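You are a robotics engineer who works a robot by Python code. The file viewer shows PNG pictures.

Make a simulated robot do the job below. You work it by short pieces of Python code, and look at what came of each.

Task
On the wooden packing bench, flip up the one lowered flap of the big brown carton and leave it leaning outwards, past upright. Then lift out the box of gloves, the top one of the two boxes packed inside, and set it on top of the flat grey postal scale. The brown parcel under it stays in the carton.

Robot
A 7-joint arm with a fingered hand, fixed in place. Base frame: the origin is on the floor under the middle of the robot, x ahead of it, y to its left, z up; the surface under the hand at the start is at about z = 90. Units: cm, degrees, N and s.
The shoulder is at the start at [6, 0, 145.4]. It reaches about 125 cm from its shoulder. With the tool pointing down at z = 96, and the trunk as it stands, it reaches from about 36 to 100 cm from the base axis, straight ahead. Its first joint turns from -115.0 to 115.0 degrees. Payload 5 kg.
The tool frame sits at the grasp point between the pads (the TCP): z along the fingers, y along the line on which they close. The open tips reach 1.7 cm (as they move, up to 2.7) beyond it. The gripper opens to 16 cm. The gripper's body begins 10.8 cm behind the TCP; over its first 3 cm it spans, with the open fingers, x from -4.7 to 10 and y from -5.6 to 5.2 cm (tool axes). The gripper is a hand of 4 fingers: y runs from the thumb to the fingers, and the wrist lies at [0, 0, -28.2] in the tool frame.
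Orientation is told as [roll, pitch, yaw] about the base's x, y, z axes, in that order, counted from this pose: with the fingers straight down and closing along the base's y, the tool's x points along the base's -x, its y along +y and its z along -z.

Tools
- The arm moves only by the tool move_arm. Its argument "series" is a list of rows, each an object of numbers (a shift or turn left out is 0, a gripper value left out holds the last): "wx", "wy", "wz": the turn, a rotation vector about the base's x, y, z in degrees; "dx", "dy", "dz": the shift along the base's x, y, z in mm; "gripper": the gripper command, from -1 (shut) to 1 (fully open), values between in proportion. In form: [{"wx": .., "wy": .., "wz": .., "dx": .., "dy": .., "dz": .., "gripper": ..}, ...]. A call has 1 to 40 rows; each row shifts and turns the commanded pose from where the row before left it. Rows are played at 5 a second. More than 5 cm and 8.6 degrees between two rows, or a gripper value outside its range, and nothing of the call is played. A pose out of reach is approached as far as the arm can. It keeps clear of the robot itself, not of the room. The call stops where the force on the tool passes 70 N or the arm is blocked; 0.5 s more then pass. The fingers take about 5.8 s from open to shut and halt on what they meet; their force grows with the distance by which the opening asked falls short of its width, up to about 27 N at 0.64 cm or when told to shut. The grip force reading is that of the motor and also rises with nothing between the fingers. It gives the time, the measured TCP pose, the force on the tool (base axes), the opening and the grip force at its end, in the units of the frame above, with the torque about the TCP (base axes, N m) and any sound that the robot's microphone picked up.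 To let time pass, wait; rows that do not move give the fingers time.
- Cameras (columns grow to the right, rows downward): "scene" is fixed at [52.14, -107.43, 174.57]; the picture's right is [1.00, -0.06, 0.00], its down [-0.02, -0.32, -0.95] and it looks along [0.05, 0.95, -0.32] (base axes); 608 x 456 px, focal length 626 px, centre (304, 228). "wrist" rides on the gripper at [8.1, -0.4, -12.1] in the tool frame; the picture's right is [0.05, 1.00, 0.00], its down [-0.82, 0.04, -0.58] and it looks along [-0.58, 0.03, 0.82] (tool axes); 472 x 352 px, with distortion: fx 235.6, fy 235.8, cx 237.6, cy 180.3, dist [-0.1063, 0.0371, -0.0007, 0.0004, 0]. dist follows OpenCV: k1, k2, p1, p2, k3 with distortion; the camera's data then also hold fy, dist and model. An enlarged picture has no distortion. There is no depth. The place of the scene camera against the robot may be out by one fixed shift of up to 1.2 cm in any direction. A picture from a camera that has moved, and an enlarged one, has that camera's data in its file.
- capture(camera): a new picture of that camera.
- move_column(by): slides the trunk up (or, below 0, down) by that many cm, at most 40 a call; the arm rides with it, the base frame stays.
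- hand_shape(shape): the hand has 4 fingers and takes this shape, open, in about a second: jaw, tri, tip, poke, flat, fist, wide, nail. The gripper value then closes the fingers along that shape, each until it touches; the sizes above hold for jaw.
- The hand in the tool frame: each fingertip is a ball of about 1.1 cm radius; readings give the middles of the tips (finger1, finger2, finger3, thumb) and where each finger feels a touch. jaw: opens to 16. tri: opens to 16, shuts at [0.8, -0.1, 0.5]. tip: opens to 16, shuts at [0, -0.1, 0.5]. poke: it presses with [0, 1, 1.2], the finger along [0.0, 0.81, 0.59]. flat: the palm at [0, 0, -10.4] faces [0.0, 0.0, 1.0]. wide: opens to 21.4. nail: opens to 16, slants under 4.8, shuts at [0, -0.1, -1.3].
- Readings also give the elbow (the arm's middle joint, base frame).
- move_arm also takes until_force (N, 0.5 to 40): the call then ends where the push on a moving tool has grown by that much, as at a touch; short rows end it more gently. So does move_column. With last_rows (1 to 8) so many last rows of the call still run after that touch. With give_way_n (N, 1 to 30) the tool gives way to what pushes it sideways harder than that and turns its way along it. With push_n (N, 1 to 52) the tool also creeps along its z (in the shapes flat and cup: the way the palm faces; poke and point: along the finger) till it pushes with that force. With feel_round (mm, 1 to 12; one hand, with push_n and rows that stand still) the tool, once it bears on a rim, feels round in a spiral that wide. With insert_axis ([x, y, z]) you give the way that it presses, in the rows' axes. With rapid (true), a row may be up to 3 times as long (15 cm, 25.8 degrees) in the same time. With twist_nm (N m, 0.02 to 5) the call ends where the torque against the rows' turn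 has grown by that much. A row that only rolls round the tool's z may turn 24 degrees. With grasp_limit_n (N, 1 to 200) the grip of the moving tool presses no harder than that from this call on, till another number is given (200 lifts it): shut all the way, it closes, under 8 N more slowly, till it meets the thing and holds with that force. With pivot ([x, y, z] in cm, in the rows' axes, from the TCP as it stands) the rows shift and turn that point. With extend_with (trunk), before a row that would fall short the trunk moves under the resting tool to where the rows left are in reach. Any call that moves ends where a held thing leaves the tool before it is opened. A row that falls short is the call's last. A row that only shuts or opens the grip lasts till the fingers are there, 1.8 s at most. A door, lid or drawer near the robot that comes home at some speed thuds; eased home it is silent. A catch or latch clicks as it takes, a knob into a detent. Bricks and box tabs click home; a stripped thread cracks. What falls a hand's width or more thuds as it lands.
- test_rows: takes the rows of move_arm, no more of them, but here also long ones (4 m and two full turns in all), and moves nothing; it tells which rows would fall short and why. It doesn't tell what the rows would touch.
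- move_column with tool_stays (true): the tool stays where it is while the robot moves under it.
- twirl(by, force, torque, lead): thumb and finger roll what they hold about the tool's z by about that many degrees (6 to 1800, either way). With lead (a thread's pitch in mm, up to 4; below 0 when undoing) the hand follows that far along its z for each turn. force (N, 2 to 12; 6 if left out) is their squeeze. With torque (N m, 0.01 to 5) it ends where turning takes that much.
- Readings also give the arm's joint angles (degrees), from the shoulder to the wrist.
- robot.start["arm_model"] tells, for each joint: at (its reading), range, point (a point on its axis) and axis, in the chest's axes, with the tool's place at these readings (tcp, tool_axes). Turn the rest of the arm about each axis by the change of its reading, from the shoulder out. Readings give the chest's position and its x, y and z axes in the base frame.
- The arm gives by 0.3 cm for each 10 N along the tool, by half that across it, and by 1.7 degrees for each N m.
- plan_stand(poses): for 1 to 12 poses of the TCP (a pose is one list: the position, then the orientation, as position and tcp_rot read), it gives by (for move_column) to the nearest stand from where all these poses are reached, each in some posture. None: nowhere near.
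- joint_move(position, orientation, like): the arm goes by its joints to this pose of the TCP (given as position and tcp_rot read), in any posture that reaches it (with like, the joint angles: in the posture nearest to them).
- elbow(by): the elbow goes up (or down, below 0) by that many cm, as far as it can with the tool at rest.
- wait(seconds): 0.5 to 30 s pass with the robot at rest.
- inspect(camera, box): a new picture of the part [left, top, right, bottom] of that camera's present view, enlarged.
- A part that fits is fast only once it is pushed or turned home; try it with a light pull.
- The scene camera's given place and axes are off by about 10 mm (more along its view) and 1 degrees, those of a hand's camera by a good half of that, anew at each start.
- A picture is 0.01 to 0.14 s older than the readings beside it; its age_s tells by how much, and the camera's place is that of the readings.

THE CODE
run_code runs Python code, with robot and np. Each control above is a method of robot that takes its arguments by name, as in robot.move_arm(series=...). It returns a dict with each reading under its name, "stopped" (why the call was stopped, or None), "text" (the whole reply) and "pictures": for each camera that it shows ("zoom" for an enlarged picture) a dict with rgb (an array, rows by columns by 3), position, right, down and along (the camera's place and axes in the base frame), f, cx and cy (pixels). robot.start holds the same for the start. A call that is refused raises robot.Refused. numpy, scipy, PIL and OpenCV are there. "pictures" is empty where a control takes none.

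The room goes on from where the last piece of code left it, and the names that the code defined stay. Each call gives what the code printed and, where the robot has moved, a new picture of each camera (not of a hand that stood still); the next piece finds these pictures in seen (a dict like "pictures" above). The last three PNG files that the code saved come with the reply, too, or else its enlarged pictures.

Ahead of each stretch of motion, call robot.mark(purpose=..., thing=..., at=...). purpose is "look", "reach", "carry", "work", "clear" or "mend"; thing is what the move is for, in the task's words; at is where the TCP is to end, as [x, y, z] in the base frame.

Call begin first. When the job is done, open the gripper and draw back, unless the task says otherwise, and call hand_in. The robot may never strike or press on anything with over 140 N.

Request:
begin()

```text
The code runs in /workdir/runs/start0.
t: 0.0
position: [55.06, 49.0, 138.94]
tcp_rot: [-0.1, 0.0, 0.1]
ft_force: [0.5, -0.1, -0.6]
moment: [-0.02, 0.04, -0.02]
gripper_width: 16.02
grasp_force: 0.1
shape: jaw
fingertips: [[3.04, 8.98, 0.74], [-0.04, 8.99, 0.71], [-3.01, 9.04, 0.73], [-0.05, -9.22, 0.31]]
joint angles: [-42.5, 28.5, 3.3, 92.6, -1.9, 58.9, -43.6]
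elbow: [26.09, 18.74, 187.03]
trunk travel left (down, up): [-80.9, 18.1]
chest position: [0.04, 0.13, 145.38]
chest axes: [[1.0, 0.0002, -0.0001], [-0.0002, 1.0, -0.0003], [0.0001, 0.0003, 1.0]]
at 0 s; pictures: scene, wrist
```

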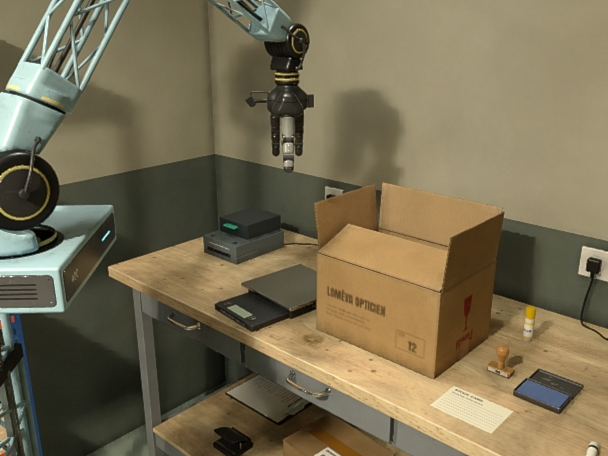

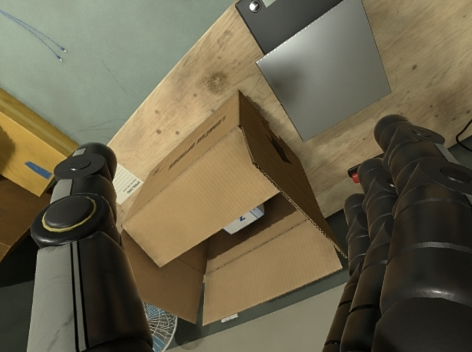

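```python
from PIL import Image
import json
s=robot.start
print(s.keys())
print(s['arm_model'])
for k,p in s['pictures'].items():
    print(k,{a:b for a,b in p.items() if a!='rgb'})
z1=robot.inspect(camera='scene',box=[290,160,530,390])
z2=robot.inspect(camera='scene',box=[190,200,360,350])
z3=robot.inspect(camera='wrist',box=[90,0,410,340])
for z in (z1,z2,z3):
    p=z['pictures']['zoom'];print(p['rgb'].shape,{a:b for a,b in p.items() if a!='rgb'})
```

```text
dict_keys(['stopped', 'text', 't', 'position', 'tcp_rot', 'ft_force', 'moment', 'gripper_width', 'grasp_force', 'shape', 'fingertips', 'joint angles', 'elbow', 'trunk travel left (down, up)', 'chest position', 'chest axes', 'pictures', 'arm_model'])
{'at': [-42.55, 28.47, 3.3, 92.63, -1.85, 58.95, -43.6], 'range': [[-112.0, 112.0], [-18.0, 155.0], [-147.0, 147.0], [2.0, 147.0], [-164.0, 164.0], [-115.0, 115.0], [-172.0, 172.0]], 'point': [[5.99, -0.04, -9.99], [5.99, -0.04, 0.01], [11.25, 4.78, 13.17], [26.14, 18.79, 41.84], [36.49, 29.46, 37.94], [55.0, 48.9, 21.78], [55.01, 48.9, 14.78]], 'axis': [[0.0001, 0.0003, -1.0], [-0.6762, 0.7367, 0.0002], [0.3511, 0.3221, 0.8792], [-0.7124, 0.7012, 0.0276], [0.5908, 0.6206, -0.5156], [-0.7243, 0.6895, 0.0], [0.0002, 0.0002, -1.0]], 'slides': [False, False, False, False, False, False, False], 'tcp': [55.01, 48.91, -6.39], 'tool_axes': [[-1.0, -0.0002, -0.0002], [-0.0002, 1.0, 0.0002], [0.0002, 0.0002, -1.0]]}
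scene {'position': array([  52.14, -107.43,  174.57]), 'right': array([ 0.9984, -0.0569,  0.    ]), 'down': array([-0.0181, -0.318 , -0.9479]), 'along': array([ 0.0539,  0.9464, -0.3185]), 'f': 626.4, 'cx': 304.0, 'cy': 228.0, 'age_s': 0.125}
wrist {'position': array([ 46.99,  48.64, 151.08]), 'right': array([-5.090e-02,  9.987e-01,  7.000e-04]), 'down': array([0.816 , 0.0411, 0.5766]), 'along': array([ 0.5758,  0.03  , -0.817 ]), 'f': 235.6, 'cx': 237.6, 'cy': 180.3, 'fy': 235.8, 'dist': array([-0.1063,  0.0371, -0.0007,  0.0004,  0.    ]), 'model': 'radial', 'age_s': 0.108}
(456, 608, 3) {'position': array([  52.14, -107.43,  174.57]), 'right': array([ 0.9984, -0.0569,  0.    ]), 'down': array([-0.0181, -0.318 , -0.9479]), 'along': array([ 0.0539,  0.9464, -0.3185]), 'f': 1242.0, 'cx': 93.8, 'cy': 134.8, 'age_s': 0.125}
(456, 608, 3) {'position': array([  52.14, -107.43,  174.57]), 'right': array([ 0.9984, -0.0569,  0.    ]), 'down': array([-0.0181, -0.318 , -0.9479]), 'along': array([ 0.0539,  0.9464, -0.3185]), 'f': 1904.3, 'cx': 392.2, 'cy': 85.1, 'age_s': 0.125}
(351, 472, 3) {'position': array([ 46.99,  48.64, 151.08]), 'right': array([-5.090e-02,  9.987e-01,  7.000e-04]), 'down': array([0.816 , 0.0411, 0.5766]), 'along': array([ 0.5758,  0.03  , -0.817 ]), 'f': 225.4, 'cx': 223.1, 'cy': 185.7, 'age_s': 0.108}
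at 0 s; pictures: 002_zoom.png, 003_zoom.png, 004_zoom.png
```

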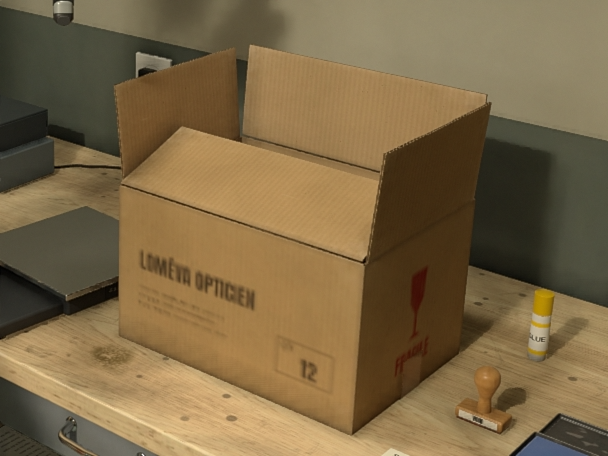

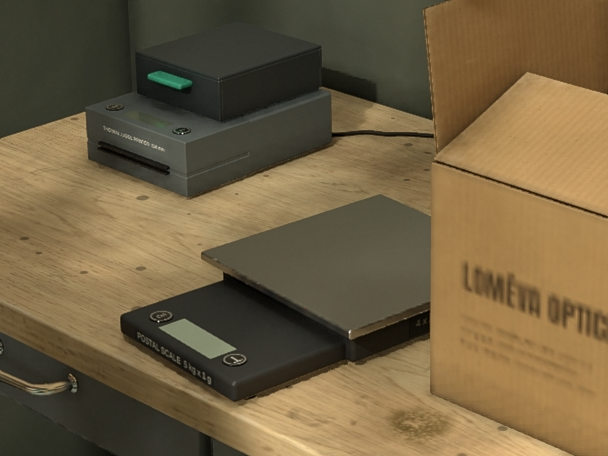

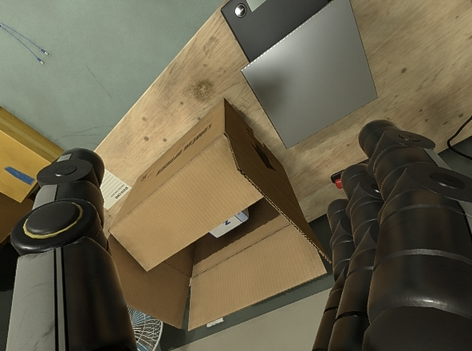

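```python
import cv2
from PIL import ImageDraw
def ray(p,u,v):
    fx=p['f'];fy=p.get('fy',fx)
    if 'dist' in p and p['dist'] is not None:
        K=np.array([[fx,0,p['cx']],[0,fy,p['cy']],[0,0,1]])
        xy=cv2.undistortPoints(np.array([[[u,v]]],float),K,np.array(p['dist'],float))[0,0]
    else: xy=[(u-p['cx'])/fx,(v-p['cy'])/fy]
    d=np.array(p['along'])+xy[0]*np.array(p['right'])+xy[1]*np.array(p['down'])
    return np.array(p['position'],float),d/np.linalg.norm(d)
def proj(p,X):
    X=np.array(X,float)-p['position']
    c=np.array([X@p['right'],X@p['down'],X@p['along']])
    x,y=c[0]/c[2],c[1]/c[2]
    if 'dist' in p and p['dist'] is not None:
        k1,k2,p1,p2,k3=p['dist'];r2=x*x+y*y
        f=1+k1*r2+k2*r2*r2+k3*r2**3
        x,y=x*f+2*p1*x*y+p2*(r2+2*x*x),y*f+p1*(r2+2*y*y)+2*p2*x*y
    return np.array([p['cx']+p['f']*x,p['cy']+p.get('fy',p['f'])*y])
def onz(p,u,v,z):
    o,d=ray(p,u,v);return o+d*(z-o[2])/d[2]
def tri(*obs):
    A=np.zeros((3,3));b=np.zeros(3);R=[]
    for p,u,v in obs:
        o,d=ray(p,u,v);M=np.eye(3)-np.outer(d,d);A+=M;b+=M@o;R.append((o,M))
    X=np.linalg.solve(A,b)
    return X.round(2),[round(float(np.linalg.norm(M@(X-o))),2) for o,M in R]
def crop(p,box,name,k=4,step=10):
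    im=Image.fromarray(np.asarray(p['rgb']).astype('uint8')).crop(box)
    im=im.resize((im.width*k,im.height*k),Image.BICUBIC)
    d=ImageDraw.Draw(im)
    for u in range((box[0]+step-1)//step*step,box[2],step):
        x=(u-box[0])*k;d.line([x,0,x,6],fill=(255,255,0))
        if u%(2*step)==0:d.text((x-8,8),str(u),fill=(255,255,0))
    for v in range((box[1]+step-1)//step*step,box[3],step):
        y=(v-box[1])*k;d.line([0,y,6,y],fill=(255,255,0))
        if v%(2*step)==0:d.text((8,y-5),str(v),fill=(255,255,0))
    im.save(name)
S0=s['pictures']['scene'];W0=s['pictures']['wrist']
zw1=robot.inspect(camera='wrist',box=[180,70,380,220])['pictures']['zoom']
zw2=robot.inspect(camera='wrist',box=[105,170,365,345])['pictures']['zoom']
zw3=robot.inspect(camera='wrist',box=[220,0,420,150])['pictures']['zoom']
for i,z in enumerate((zw1,zw2,zw3)):
    crop(z,(0,0,z['rgb'].shape[1],z['rgb'].shape[0]),f'a{i}.png',2,20)
```

```text
at 0 s; pictures: a0.png, a1.png, a2.png
```

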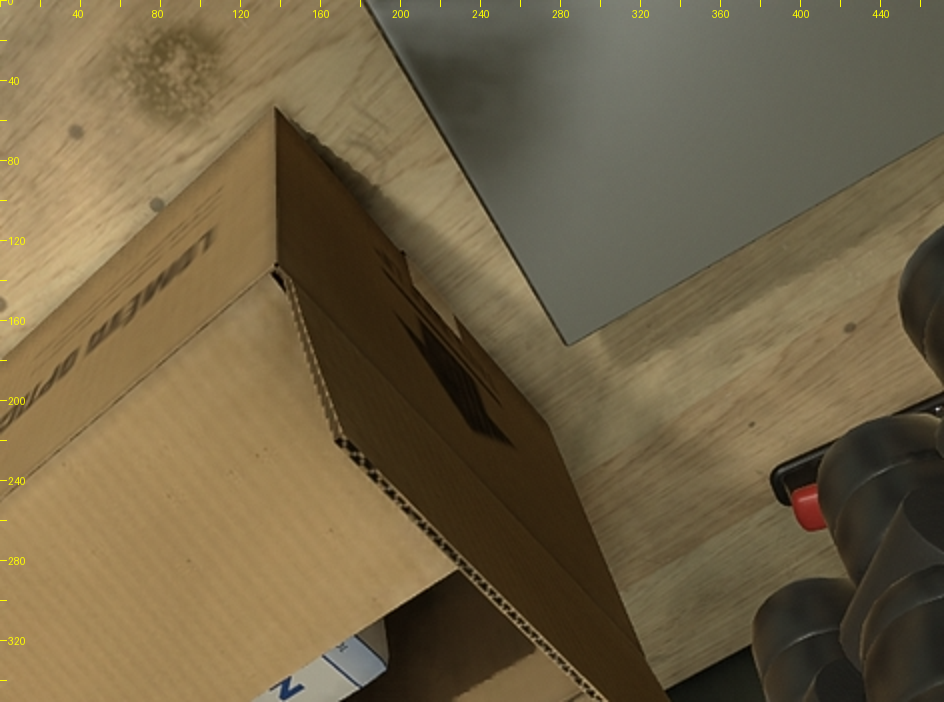

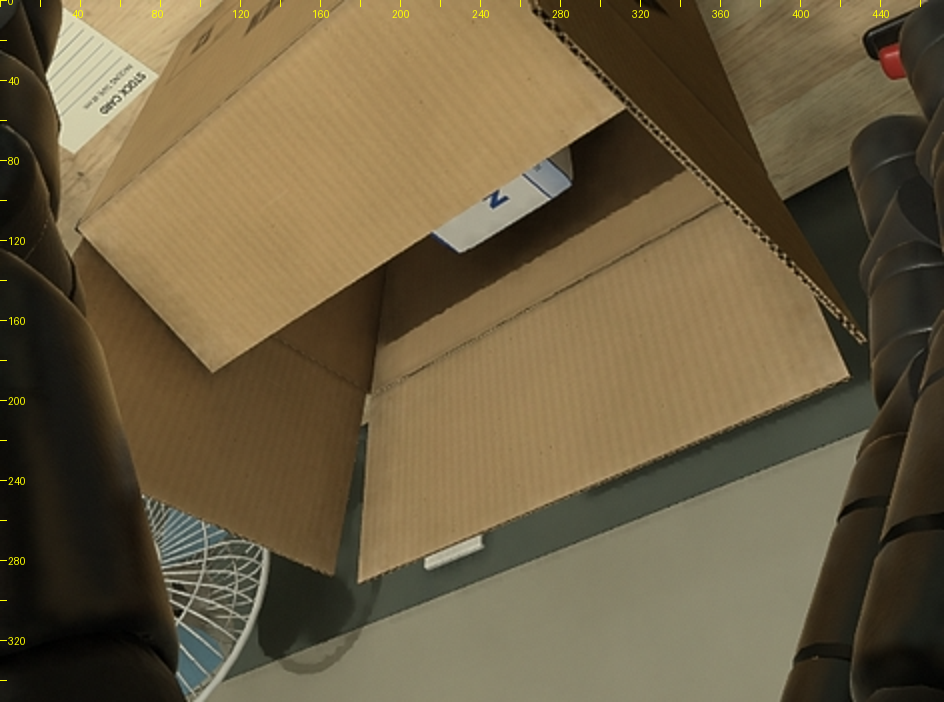

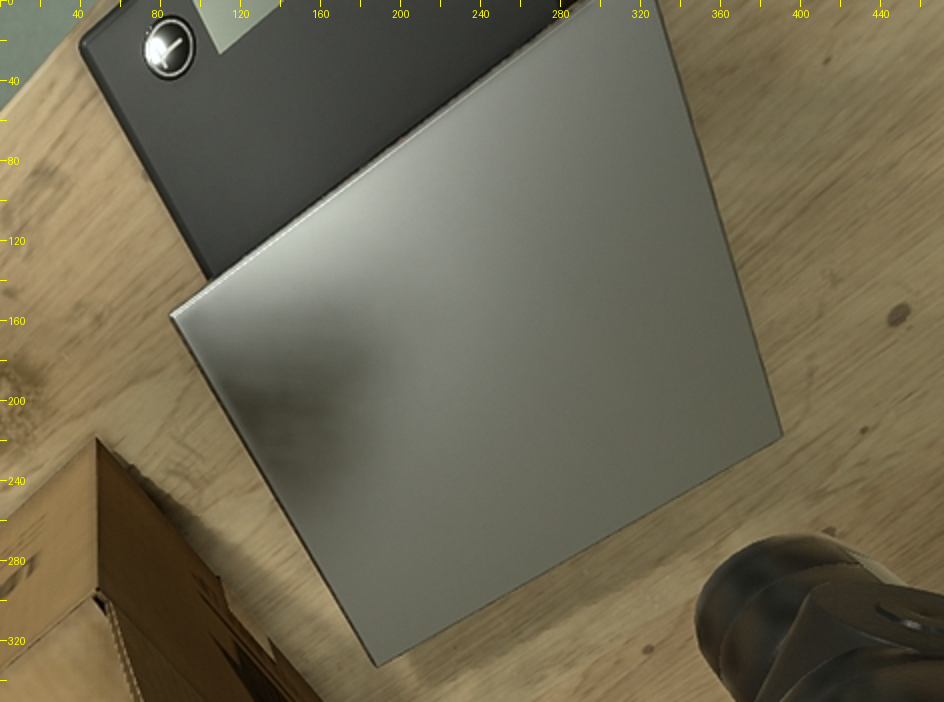

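```python
zs1=z1['pictures']['zoom'];zs2=z2['pictures']['zoom']
crop(zs1,(90,20,520,450),'b1.png',3,10)
crop(zs2,(100,150,480,440),'b2.png',3,10)
```

```text
at 0 s; pictures: b1.png, b2.png
```

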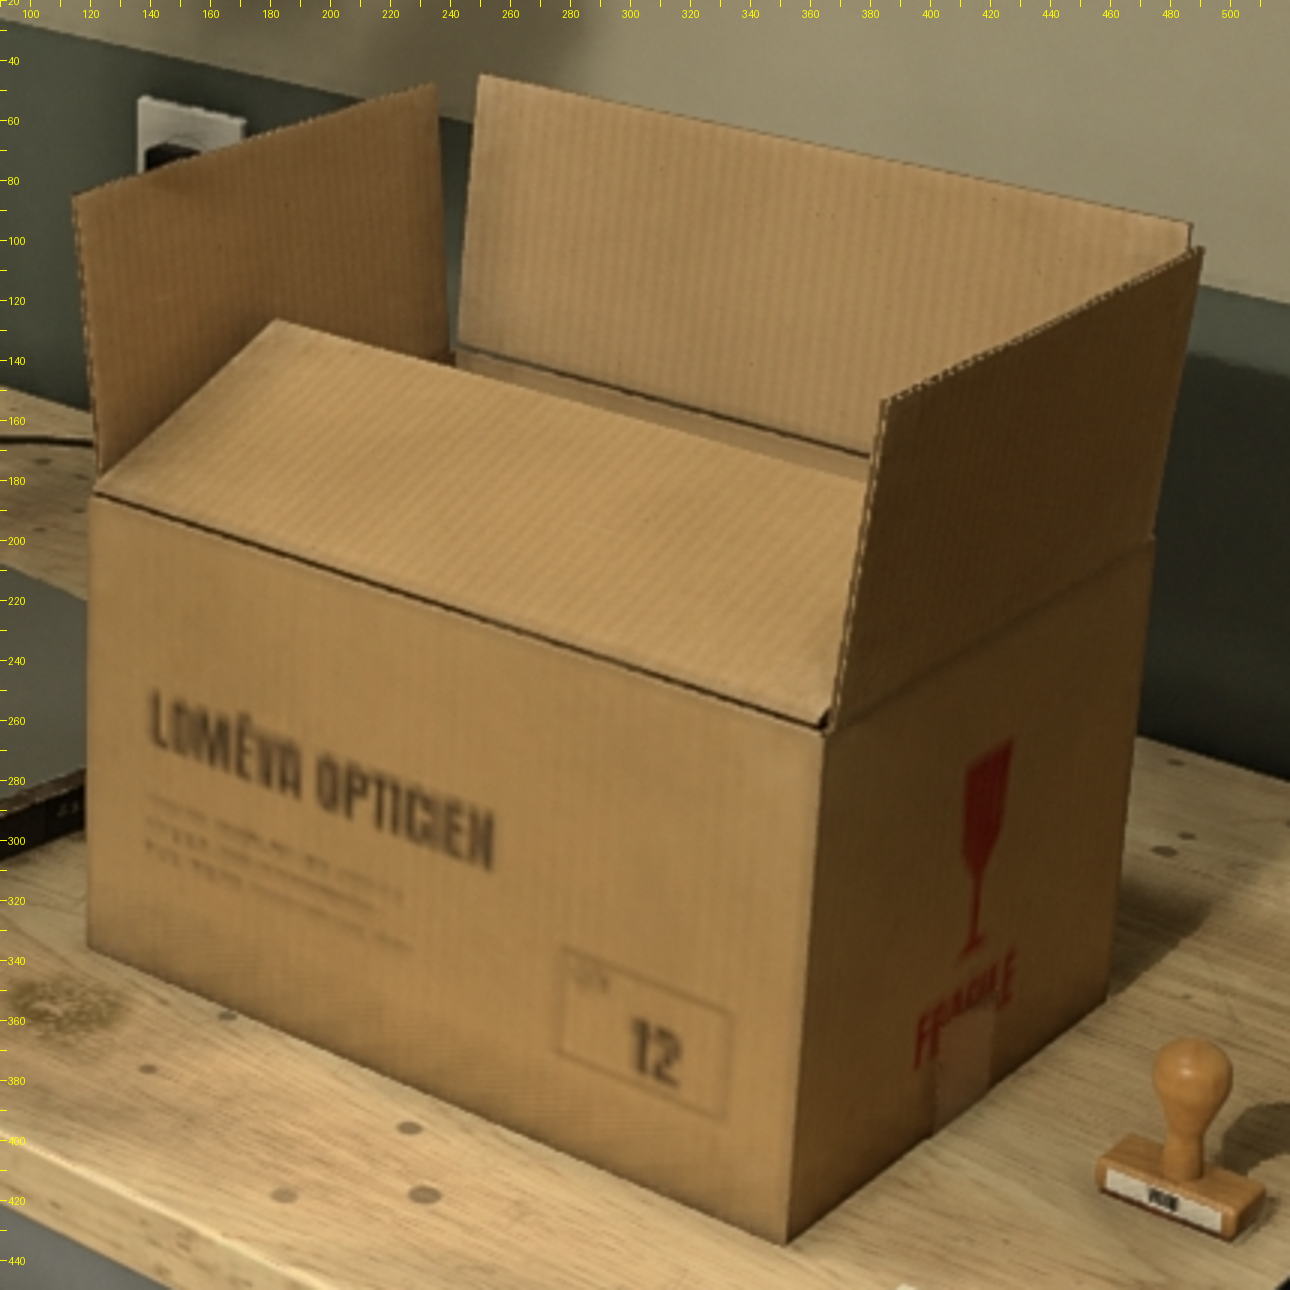

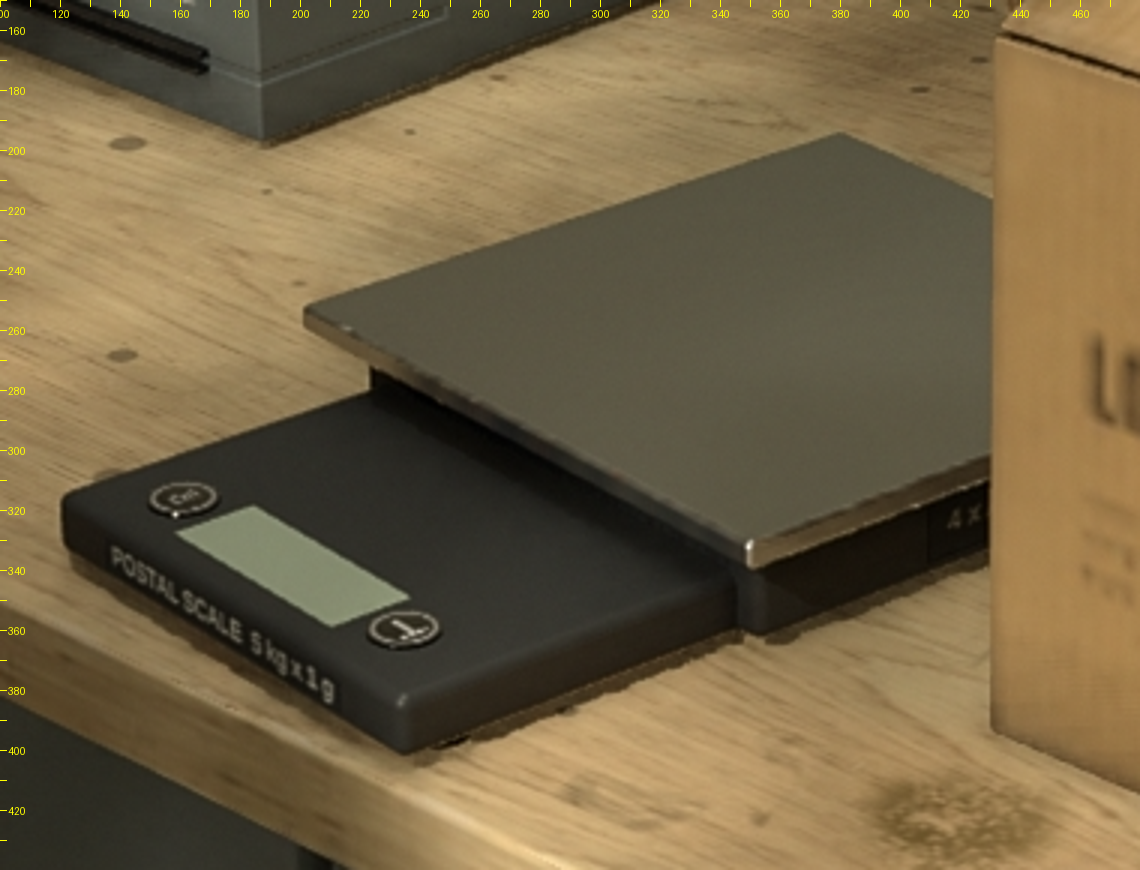

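```python
def B1(x,y):return (zs1,90+x/3,20+y/3)
def B2(x,y):return (zs2,100+x/3,150+y/3)
def A0(x,y):return (zw1,x/2,y/2)
def A1(x,y):return (zw2,x/2,y/2)
def A2(x,y):return (zw3,x/2,y/2)
pts={
'botNL':(B1(88,947),A0(276,106)),
'topNL':(B1(93,494),A0(276,264)),
'topNR':(B1(826,732),A1(78,229)),
'leftflapN':(B1(75,198),A0(340,440)),
'leftflapF':(B1(436,83),A1(864,342)),
'farflapL':(B1(481,74),A1(850,377)),
'farflapR':(B1(1191,224),A1(359,582)),
'rightflapF':(B1(1202,247),A1(335,574)),
'scaleNR':(B2(750,542),A2(172,316)),
'scaleFL':(B2(842,132),A2(783,435)),
'knot':(B2(957,817),A0(170,72)),
'btnT':(B2(404,628),A2(169,47)),
'dot':(B1(148,1069),A0(76,131)),
'dot2':(B1(228,1016),A0(157,205)),
}
for k,v in pts.items():print(k,tri(*v))
for k,v in {'botNL':B1(88,947),'botNR':B1(787,1245),'botFR':B1(1107,997)}.items():print(k,onz(*v,90))
```

```text
botNL (array([63.26, 49.89, 91.12]), [1.52, 1.52])
topNL (array([ 63.38,  49.79, 113.84]), [1.53, 1.53])
topNR (array([ 90.31,  22.91, 113.19]), [1.38, 1.38])
leftflapN (array([ 62.86,  51.47, 127.16]), [1.39, 1.39])
leftflapF (array([ 82.56,  70.64, 126.54]), [1.62, 1.62])
farflapL (array([ 84.84,  70.47, 127.02]), [1.57, 1.57])
farflapR (array([111.11,  43.24, 126.89]), [1.54, 1.54])
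rightflapF (array([110.99,  41.46, 126.42]), [1.52, 1.52])
scaleNR (array([55.99, 53.12, 96.31]), [1.38, 1.38])
scaleFL (array([60.2 , 85.45, 96.72]), [1.71, 1.71])
knot (array([61.72, 44.08, 91.35]), [1.5, 1.5])
btnT (array([45.4 , 52.03, 94.48]), [1.23, 1.23])
dot (array([65.16, 38.77, 90.85]), [1.44, 1.44])
dot2 (array([69.22, 43.26, 90.79]), [1.5, 1.5])
botNL [64.95594121 52.78267802 90.        ]
botNR [91.88363099 25.02661045 90.        ]
botFR [112.23537165  45.11571388  90.        ]
at 0 s; pictures: none, as the robot has not moved
```

```python
from scipy.spatial.transform import Rotation as Rot
R0=np.diag([-1.,1,-1])
def Rtool(rpy):return Rot.from_euler('xyz',rpy,degrees=True).as_matrix()@R0
def tips(r):return np.array(r['position'])+np.array(r['fingertips'])@Rtool(r['tcp_rot']).T
zh=robot.inspect(camera='scene',box=[230,80,340,180])['pictures']['zoom']
im=Image.fromarray(zh['rgb'].astype('uint8')).resize((1216,912),Image.BICUBIC);d=ImageDraw.Draw(im)
for t in tips(s):
    u,v=proj(zh,t)*2;r=1.1*zh['f']/np.linalg.norm(t-zh['position'])*2;d.ellipse([u-r,v-r,u+r,v+r],outline='red');print(t,u,v,r)
u,v=proj(zh,W0['position'])*2;d.ellipse([u-4,v-4,u+4,v+4],outline='red')
im.save('c1.png')
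im=Image.fromarray(W0['rgb'].astype('uint8')).resize((472*3,352*3),Image.BICUBIC);d=ImageDraw.Draw(im)
for t in tips(s):
    u,v=proj(W0,t)*3;print(u,v)
    n=t-W0['position'];n/=np.linalg.norm(n);a=np.cross(n,[0,0,1]);a/=np.linalg.norm(a);b=np.cross(n,a)
    d.line([tuple(proj(W0,t+1.1*(a*np.cos(q)+b*np.sin(q)))*3) for q in np.linspace(0,6.29,30)],fill='red')
im.save('c2.png')
```

```text
[ 52.00433386  57.97337531 138.18432808] 456.7788708904248 734.5305241776916 37.106550881302105
[ 55.08431162  57.98880325 138.21431058] 561.4684241299321 732.1321046056611 37.099066750698384
[ 58.05421989  58.04395181 138.19422334] 662.1755609057545 731.1621233139562 37.06935328242316
[ 55.12609277  39.7795743  138.6460924 ] 576.9809410194109 864.7225668423573 41.464405324941026
1160.5239495745464 394.2389957236372
1108.123144721405 521.6939333147874
1066.153109556512 620.3401051087196
280.2886628414849 498.9241575446867
at 0 s; pictures: c1.png, c2.png
```

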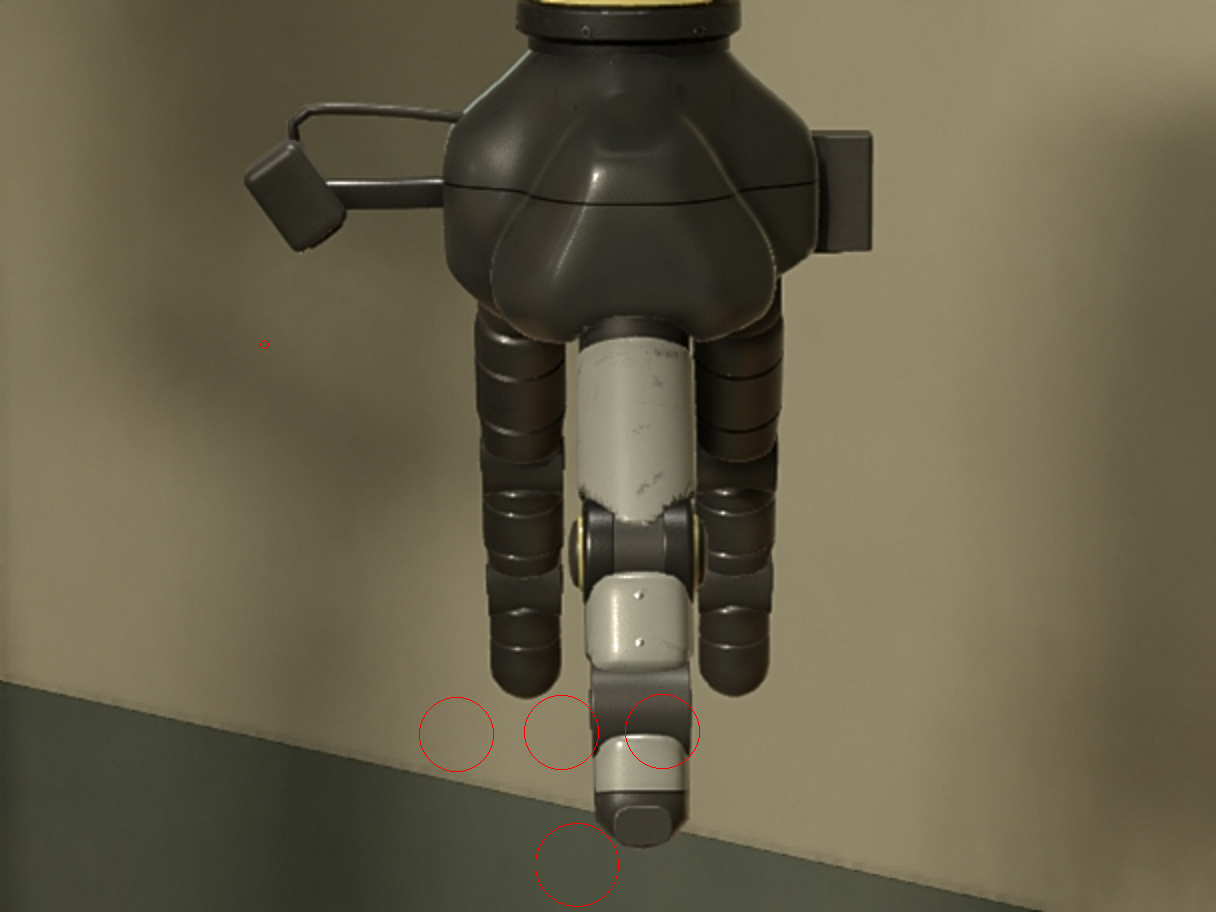

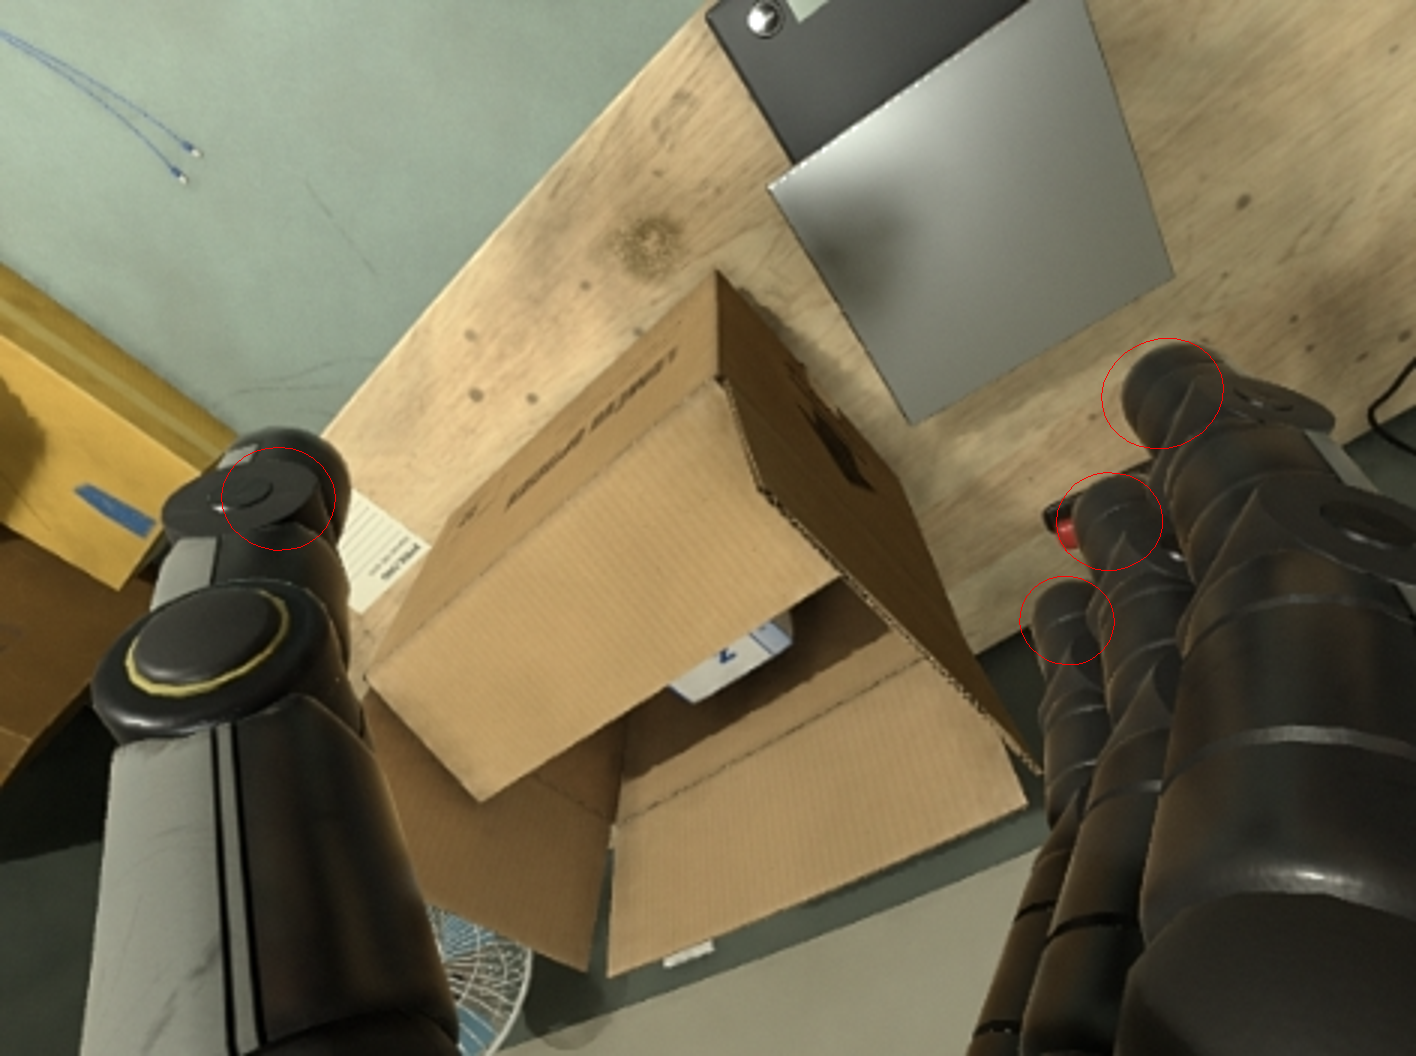

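```python
from scipy.optimize import least_squares
def isw(p):return abs(p['position'][1]+107.43)>1
def corr(p,c):
    q=dict(p);M=np.array([p['right'],p['down'],p['along']]).T
    q['position']=p['position']+M@c[:3]
    M2=M@Rot.from_rotvec(c[3:6],degrees=True).as_matrix()
    q['right'],q['down'],q['along']=M2.T
    return q
T0=tips(s)
known=[((zh,526/2,663/2),T0[0],0.1),((zh,734/2,661/2),T0[2],0.1),((zh,642/2,803/2),T0[3],0.2),
 ((W0,1174/3,393/3),T0[0],0.15),((W0,1119/3,520/3),T0[1],0.15),((W0,1073/3,620/3),T0[2],0.15),((W0,285/3,490/3),T0[3],0.25)]
obs={k:list(v) for k,v in pts.items()}
obs['botNR']=[B1(787,1245)];obs['botFR']=[B1(1107,997)];obs['topFR']=[B1(1155,537)]
obs['flapL']=[B1(277,319)];obs['flapR']=[A1(213,373)]
obs['botFL']=[A0(549,422)]
obs['scaleNL']=[B2(303,308)];obs['scaleFR']=[A2(377,667)]
obs['topFLin']=[B1(457,350)];obs['topFRin']=[A1(371,394)]
names=list(obs)
def init(k):
    if len(obs[k])>1:return tri(*obs[k])[0]
    return onz(*obs[k][0],{'b':90,'t':113,'f':117,'s':95}[k[0]])
def solve():
    global names
    names=list(obs)
    x0=np.r_[np.zeros(12),[63,50,-45,38,28,23,90],np.concatenate([init(k) for k in names])]
    def res(x):
        cs,cw=x[:6],x[6:12];cx,cy,yaw,L,W,H,zt=x[12:19]
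        P={k:x[19+3*i:22+3*i] for i,k in enumerate(names)}
        r=list(cs/np.array([.9,.9,1.3,.7,.7,.7]))+list(cw/np.array([.35,.35,.5,.4,.4,.4]))+[(zt-90)/0.7]
        def e(o,X,sg):
            p=corr(o[0],cw if isw(o[0]) else cs);oo,d=ray(p,o[1],o[2]);v=np.cross(d,X-oo);return list(v/sg)
        for o,X,sg in known:r+=e(o,X,sg)
        for k in names:
            for o in obs[k]:r+=e(o,P[k],0.15)
        u=np.array([np.cos(np.radians(yaw)),np.sin(np.radians(yaw)),0]);v=np.array([-u[1],u[0],0]);O=np.array([cx,cy,zt]);h=np.array([0,0,H])
        M={'botNL':O,'botNR':O+L*u,'botFR':O+L*u+W*v,'botFL':O+W*v,'topNL':O+h,'topNR':O+L*u+h,'topFR':O+L*u+W*v+h,'topFLin':O+.4*u+(W-.4)*v+h,'topFRin':O+(L-.4)*u+(W-.4)*v+h}
        for k in M:r+=list((P[k]-M[k])/(0.15 if k not in('botFL','topFLin','topFRin') else .5))
        for k in names:
            if k.startswith(('knot','dot')):r.append((P[k][2]-zt)/.05)
        for k in('scaleNL','scaleFR','scaleFL'):r.append((P[k][2]-P['scaleNR'][2])/.05)
        r+=[(P['flapL']-P['flapR'])@v/.05,(P['flapL']-P['flapR'])[2]/.05,((P['flapL']-O)@u-(L-(P['flapR']-O)@u))/.1]
        r+=[(P['farflapL']-P['farflapR'])[2]/.1,(P['leftflapN']-P['leftflapF'])[2]/.1]
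        return np.array(r)
    f=least_squares(res,x0,loss='soft_l1')
    x=f.x
    return f,x,{k:x[19+3*i:22+3*i] for i,k in enumerate(names)}
f,x,P=solve()
np.set_printoptions(precision=2,suppress=True)
print(f.cost,x[:6],x[6:12],x[12:19])
def setframe(x):
    global cs,cw,U,V,O,Z,MC
    cs,cw=x[:6],x[6:12];yaw=x[14]
    U=np.array([np.cos(np.radians(yaw)),np.sin(np.radians(yaw)),0]);V=np.array([-U[1],U[0],0]);O=np.array([x[12],x[13],0]);Z=np.array([0,0,1.]);MC=np.array([U,V,Z]).T
setframe(x)
def toC(X):return (np.array(X)-O)@MC
def toB(c):return O+MC@np.array(c,float)
def C(p):return corr(p,cw if isw(p) else cs)
for k in P:print(k,P[k],toC(P[k]))
print(np.sqrt(np.diag(np.linalg.inv(f.jac.T@f.jac)))[:19])
print(toC(s['position']),toC([6,0,145]))
```

```text
5.439810282659865 [ 0.08  0.32  0.82 -0.56 -0.73 -0.05] [-0.11 -0.06  0.11 -0.4  -0.17 -0.13] [ 62.57  49.49 -45.04  37.84  27.54  22.87  89.69]
botNL [62.54 49.5  89.67] [-0.03 -0.01 89.67]
topNL [ 62.6   49.48 112.55] [  0.03   0.01 112.55]
topNR [ 89.33  22.7  112.64] [ 37.86  -0.   112.64]
leftflapN [ 62.02  51.19 126.02] [ -1.59   0.81 126.02]
leftflapF [ 80.86  69.61 126.01] [ -1.31  27.15 126.01]
farflapL [ 83.07  69.42 126.49] [  0.39  28.58 126.49]
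farflapR [109.21  42.99 126.48] [ 37.56  28.4  126.48]
rightflapF [109.14  41.25 126.01] [ 38.74  27.12 126.01]
scaleNR [55.22 52.91 94.49] [-7.61 -2.79 94.49]
scaleFL [59.31 86.17 94.49] [-28.25  23.61  94.49]
knot [61.04 43.65 89.7 ] [ 3.05 -5.21 89.7 ]
btnT [44.49 51.83 92.39] [-14.44 -11.15  92.39]
dot [64.47 38.21 89.69] [ 9.32 -6.63 89.69]
dot2 [68.49 42.76 89.69] [ 8.95 -0.57 89.69]
botNR [89.3  22.74 89.71] [37.82  0.   89.71]
botFR [108.8   42.19  89.72] [37.83 27.55 89.72]
topFR [108.79  42.16 112.51] [ 37.84  27.52 112.51]
flapL [ 71.91  58.25 117.75] [  0.4   12.79 117.75]
flapR [ 98.08  32.04 117.75] [ 37.44  12.79 117.75]
botFL [81.98 69.01 89.67] [-0.09 27.52 89.67]
scaleNL [40.45 71.4  94.49] [-31.13  -0.17  94.49]
scaleFR [74.02 67.42 94.49] [-4.59 20.77 94.49]
topFLin [ 82.19  68.35 112.51] [  0.52  27.2  112.51]
topFRin [108.26  42.24 112.6 ] [ 37.41  27.2  112.6 ]
[0.71 0.58 1.21 0.2  0.24 0.21 0.15 0.11 0.15 0.22 0.32 0.25 0.21 0.27
 0.35 0.33 0.36 0.23 0.4 ]
[ -4.96  -5.67 138.94] [ -4.96 -75.   145.  ]
at 0 s; pictures: none, as the robot has not moved
```

```python
Rt=Rtool(s['tcp_rot']);p0=np.array(s['position'])
def toolx(u,v,xx):
    o,d=ray(C(W0),u/3,v/3);o=(o-p0)@Rt;d=d@Rt;return o+d*(xx-o[0])/d[0]
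print('DIP',toolx(1265,403,4.15),'PIP',toolx(1368,520,4.3),'thumb',toolx(242,492,1.5),toolx(205,635,1.9))
for z in(100,103,106,109):
    print(z,[toC(onz(C(zw2),a/2,b/2,z)) for a,b in[(432,233),(460,253),(572,183),(548,158),(570,146)]])
```

```text
DIP [ 4.15  8.36 -2.26] PIP [ 4.3   7.06 -5.87] thumb [ 1.5  -8.36 -1.99] [ 1.9  -6.54 -5.89]
100 [array([ 30.1,  26. , 100. ]), array([ 30.02,  29.71, 100.  ]), array([ 16.58,  29.65, 100.  ]), array([ 16.29,  25.98, 100.  ]), array([ 14.05,  26.17, 100.  ])]
103 [array([ 27.72,  23.79, 103.  ]), array([ 27.65,  27.27, 103.  ]), array([ 15.  ,  27.21, 103.  ]), array([ 14.73,  23.76, 103.  ]), array([ 12.62,  23.94, 103.  ])]
106 [array([ 25.34,  21.57, 106.  ]), array([ 25.27,  24.84, 106.  ]), array([ 13.41,  24.78, 106.  ]), array([ 13.16,  21.55, 106.  ]), array([ 11.18,  21.71, 106.  ])]
109 [array([ 22.96,  19.35, 109.  ]), array([ 22.9,  22.4, 109. ]), array([ 11.83,  22.34, 109.  ]), array([ 11.59,  19.33, 109.  ]), array([  9.75,  19.48, 109.  ])]
at 0 s; pictures: none, as the robot has not moved
```

```python
from scipy.spatial.transform import Slerp
from scipy.interpolate import CubicSpline
last=s
def cur():return np.array(last['position'],float),Rtool(last['tcp_rot'])
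def rows_from(poses,grip=None):
    p,R=cur();rows=[]
    for i,(q,Q) in enumerate(poses):
        w=Rot.from_matrix(Q@R.T).as_rotvec(degrees=True);d=(q-p)*10
        r=dict(dx=float(d[0]),dy=float(d[1]),dz=float(d[2]),wx=float(w[0]),wy=float(w[1]),wz=float(w[2]))
        if grip is not None:r['gripper']=float(grip[i] if np.ndim(grip) else grip)
        rows.append(r);p,R=q,Q
    return rows
def ease(n):
    t=np.arange(1,n+1)/n;return t*t*(3-2*t)
def bez(c,t):
    c=[np.array(a,float) for a in c]
    while len(c)>1:c=[a*(1-t)+b*t for a,b in zip(c,c[1:])]
    return c[0]
def curve(ctrl,Q,n,rs=(0,1)):
    p,R=cur();sl=Slerp([0,1],Rot.from_matrix([R,Q]))
    return [(bez([p]+ctrl,t),sl(np.clip((t-rs[0])/(rs[1]-rs[0]),0,1)).as_matrix()) for t in ease(n)]
def go(rows,**k):
    global last
    last=robot.move_arm(series=rows,**k);print(last['text']);print('TCP C',toC(last['position']),'tips C',toC(tips(last)));return last
def Rhook(t):
    t=np.radians(t);z=-Z*np.cos(t)-V*np.sin(t);y=V*np.cos(t)-Z*np.sin(t);return np.array([np.cross(y,z),y,z]).T
Q=Rhook(10);tgt=toB([17,16,122])-Q@np.array([0,6.1,1.4])
print(tgt,toC(tgt))
rows=rows_from(curve([toB([13,7.5,137])],Q,13),0.25)
print(robot.test_rows(series=rows+[dict(dz=-65)])['text'])
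```

```text
[ 81.83  44.7  124.44] [ 17.    10.24 124.44]
every row is in reach
fingertips at the last pose, as now bent (base frame): [[81.1, 53.9, 128.3], [83.2, 51.7, 128.3], [85.3, 49.6, 128.3], [70.5, 39.1, 131.7]]
at 0 s; pictures: scene, wrist
```

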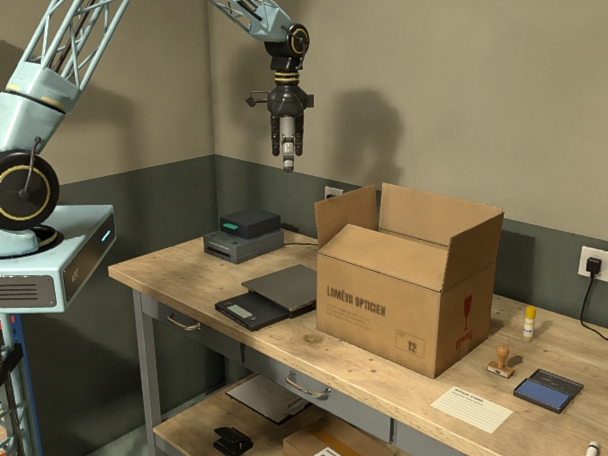

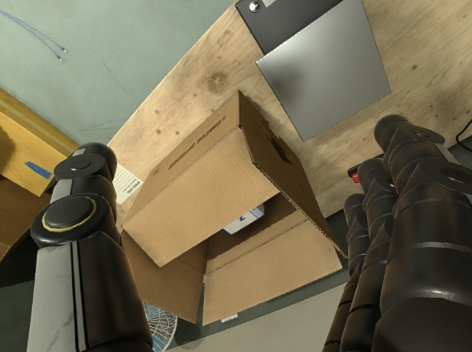

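```python
rows=rows_from(curve([toB([13,7.5,137]),tgt],Q,13),0.25)
t=robot.test_rows(series=rows+[dict(dz=-65)])['text'];print(t)
if 'every row is in reach' in t:
    robot.mark(purpose='reach',thing='lowered flap of the big brown carton',at=[float(a) for a in tgt])
    go(rows)
```

```text
every row is in reach
fingertips at the last pose, as now bent (base frame): [[85.9, 53.0, 115.7], [88.0, 50.8, 115.7], [90.1, 48.7, 115.7], [75.3, 38.2, 119.2]]
t: 3.0
position: [81.71, 44.58, 124.46]
tcp_rot: [-9.7, 0.1, -45.2]
ft_force: [-0.9, 0.3, -0.2]
moment: [0.03, 0.02, 0.01]
gripper_width: 9.89
grasp_force: 0.0
shape: jaw
fingertips: [[3.03, 6.01, 0.54], [-0.01, 5.97, 0.65], [-2.96, 6.02, 0.64], [0.0, -6.36, 0.47]]
joint angles: [-33.3, 66.1, -6.2, 41.2, 3.4, 82.3, -15.3]
elbow: [46.23, 25.5, 161.7]
joints allow a turn about the tool's z of: [200.0, -170.0]
trunk travel left (down, up): [-80.9, 18.1]
chest position: [0.04, 0.11, 145.38]
chest axes: [[1.0, 0.0, -0.0001], [0.0, 1.0, -0.0001], [0.0001, 0.0001, 1.0]]
TCP C [ 17.    10.07 124.46] tips C [[ 13.98  15.91 122.92]
 [ 17.02  15.84 122.81]
 [ 19.97  15.89 122.81]
 [ 16.98   3.72 125.07]]
at 3 s; pictures: scene, wrist
```

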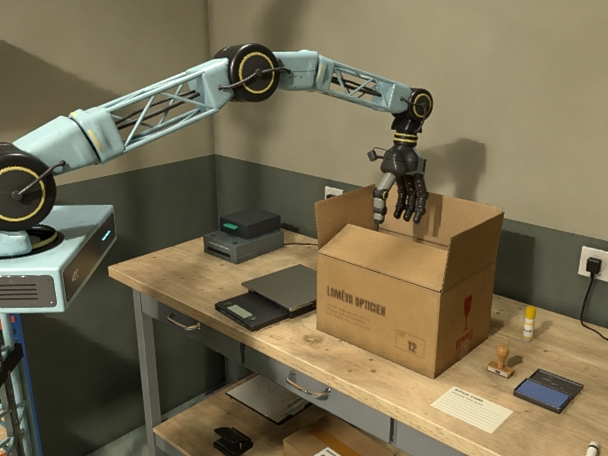

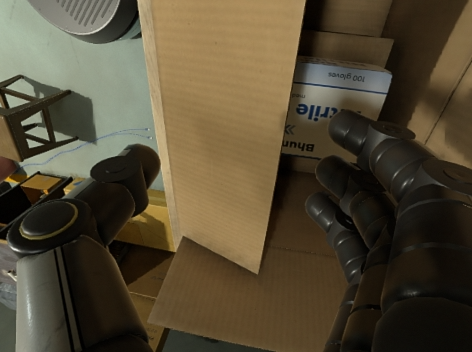

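```python
W1=seen['wrist'];S1=seen['scene'];r1=last
def overlay(p,lines,name,k=3,ptsl=()):
    im=Image.fromarray(p['rgb'].astype('uint8'));im=im.resize((im.width*k,im.height*k),Image.BICUBIC);d=ImageDraw.Draw(im);q=C(p)
    for L in lines:
        for a,b in zip(L,L[1:]):
            Xs=[toB(np.array(a)*(1-t)+np.array(b)*t) for t in np.linspace(0,1,30)]
            Xs=[X for X in Xs if (X-q['position'])@q['along']/np.linalg.norm(X-q['position'])>0.55]
            if len(Xs)>1:d.line([tuple(proj(q,X)*k) for X in Xs],fill='red')
    for X in ptsl:
        u,v=proj(q,X)*k;d.ellipse([u-4,v-4,u+4,v+4],outline='lime')
    im.save(name)
rim=[(0,0,112.55),(37.84,0,112.55),(37.84,27.54,112.55),(0,27.54,112.55),(0,0,112.55)]
overlay(W1,[rim,[(0.4,0,112.6),(0.4,12.79,117.75),(37.44,12.79,117.75),(37.44,0,112.6)]],'d1.png',3,tips(last))
zh1=robot.inspect(camera='scene',box=[330,130,480,260])['pictures']['zoom']
overlay(zh1,[],'d2.png',2,tips(last))
zb1=robot.inspect(camera='wrist',box=[230,20,440,180])['pictures']['zoom']
overlay(zb1,[],'d3.png',2)
```

```text
at 3 s; pictures: d1.png, d2.png, d3.png
```

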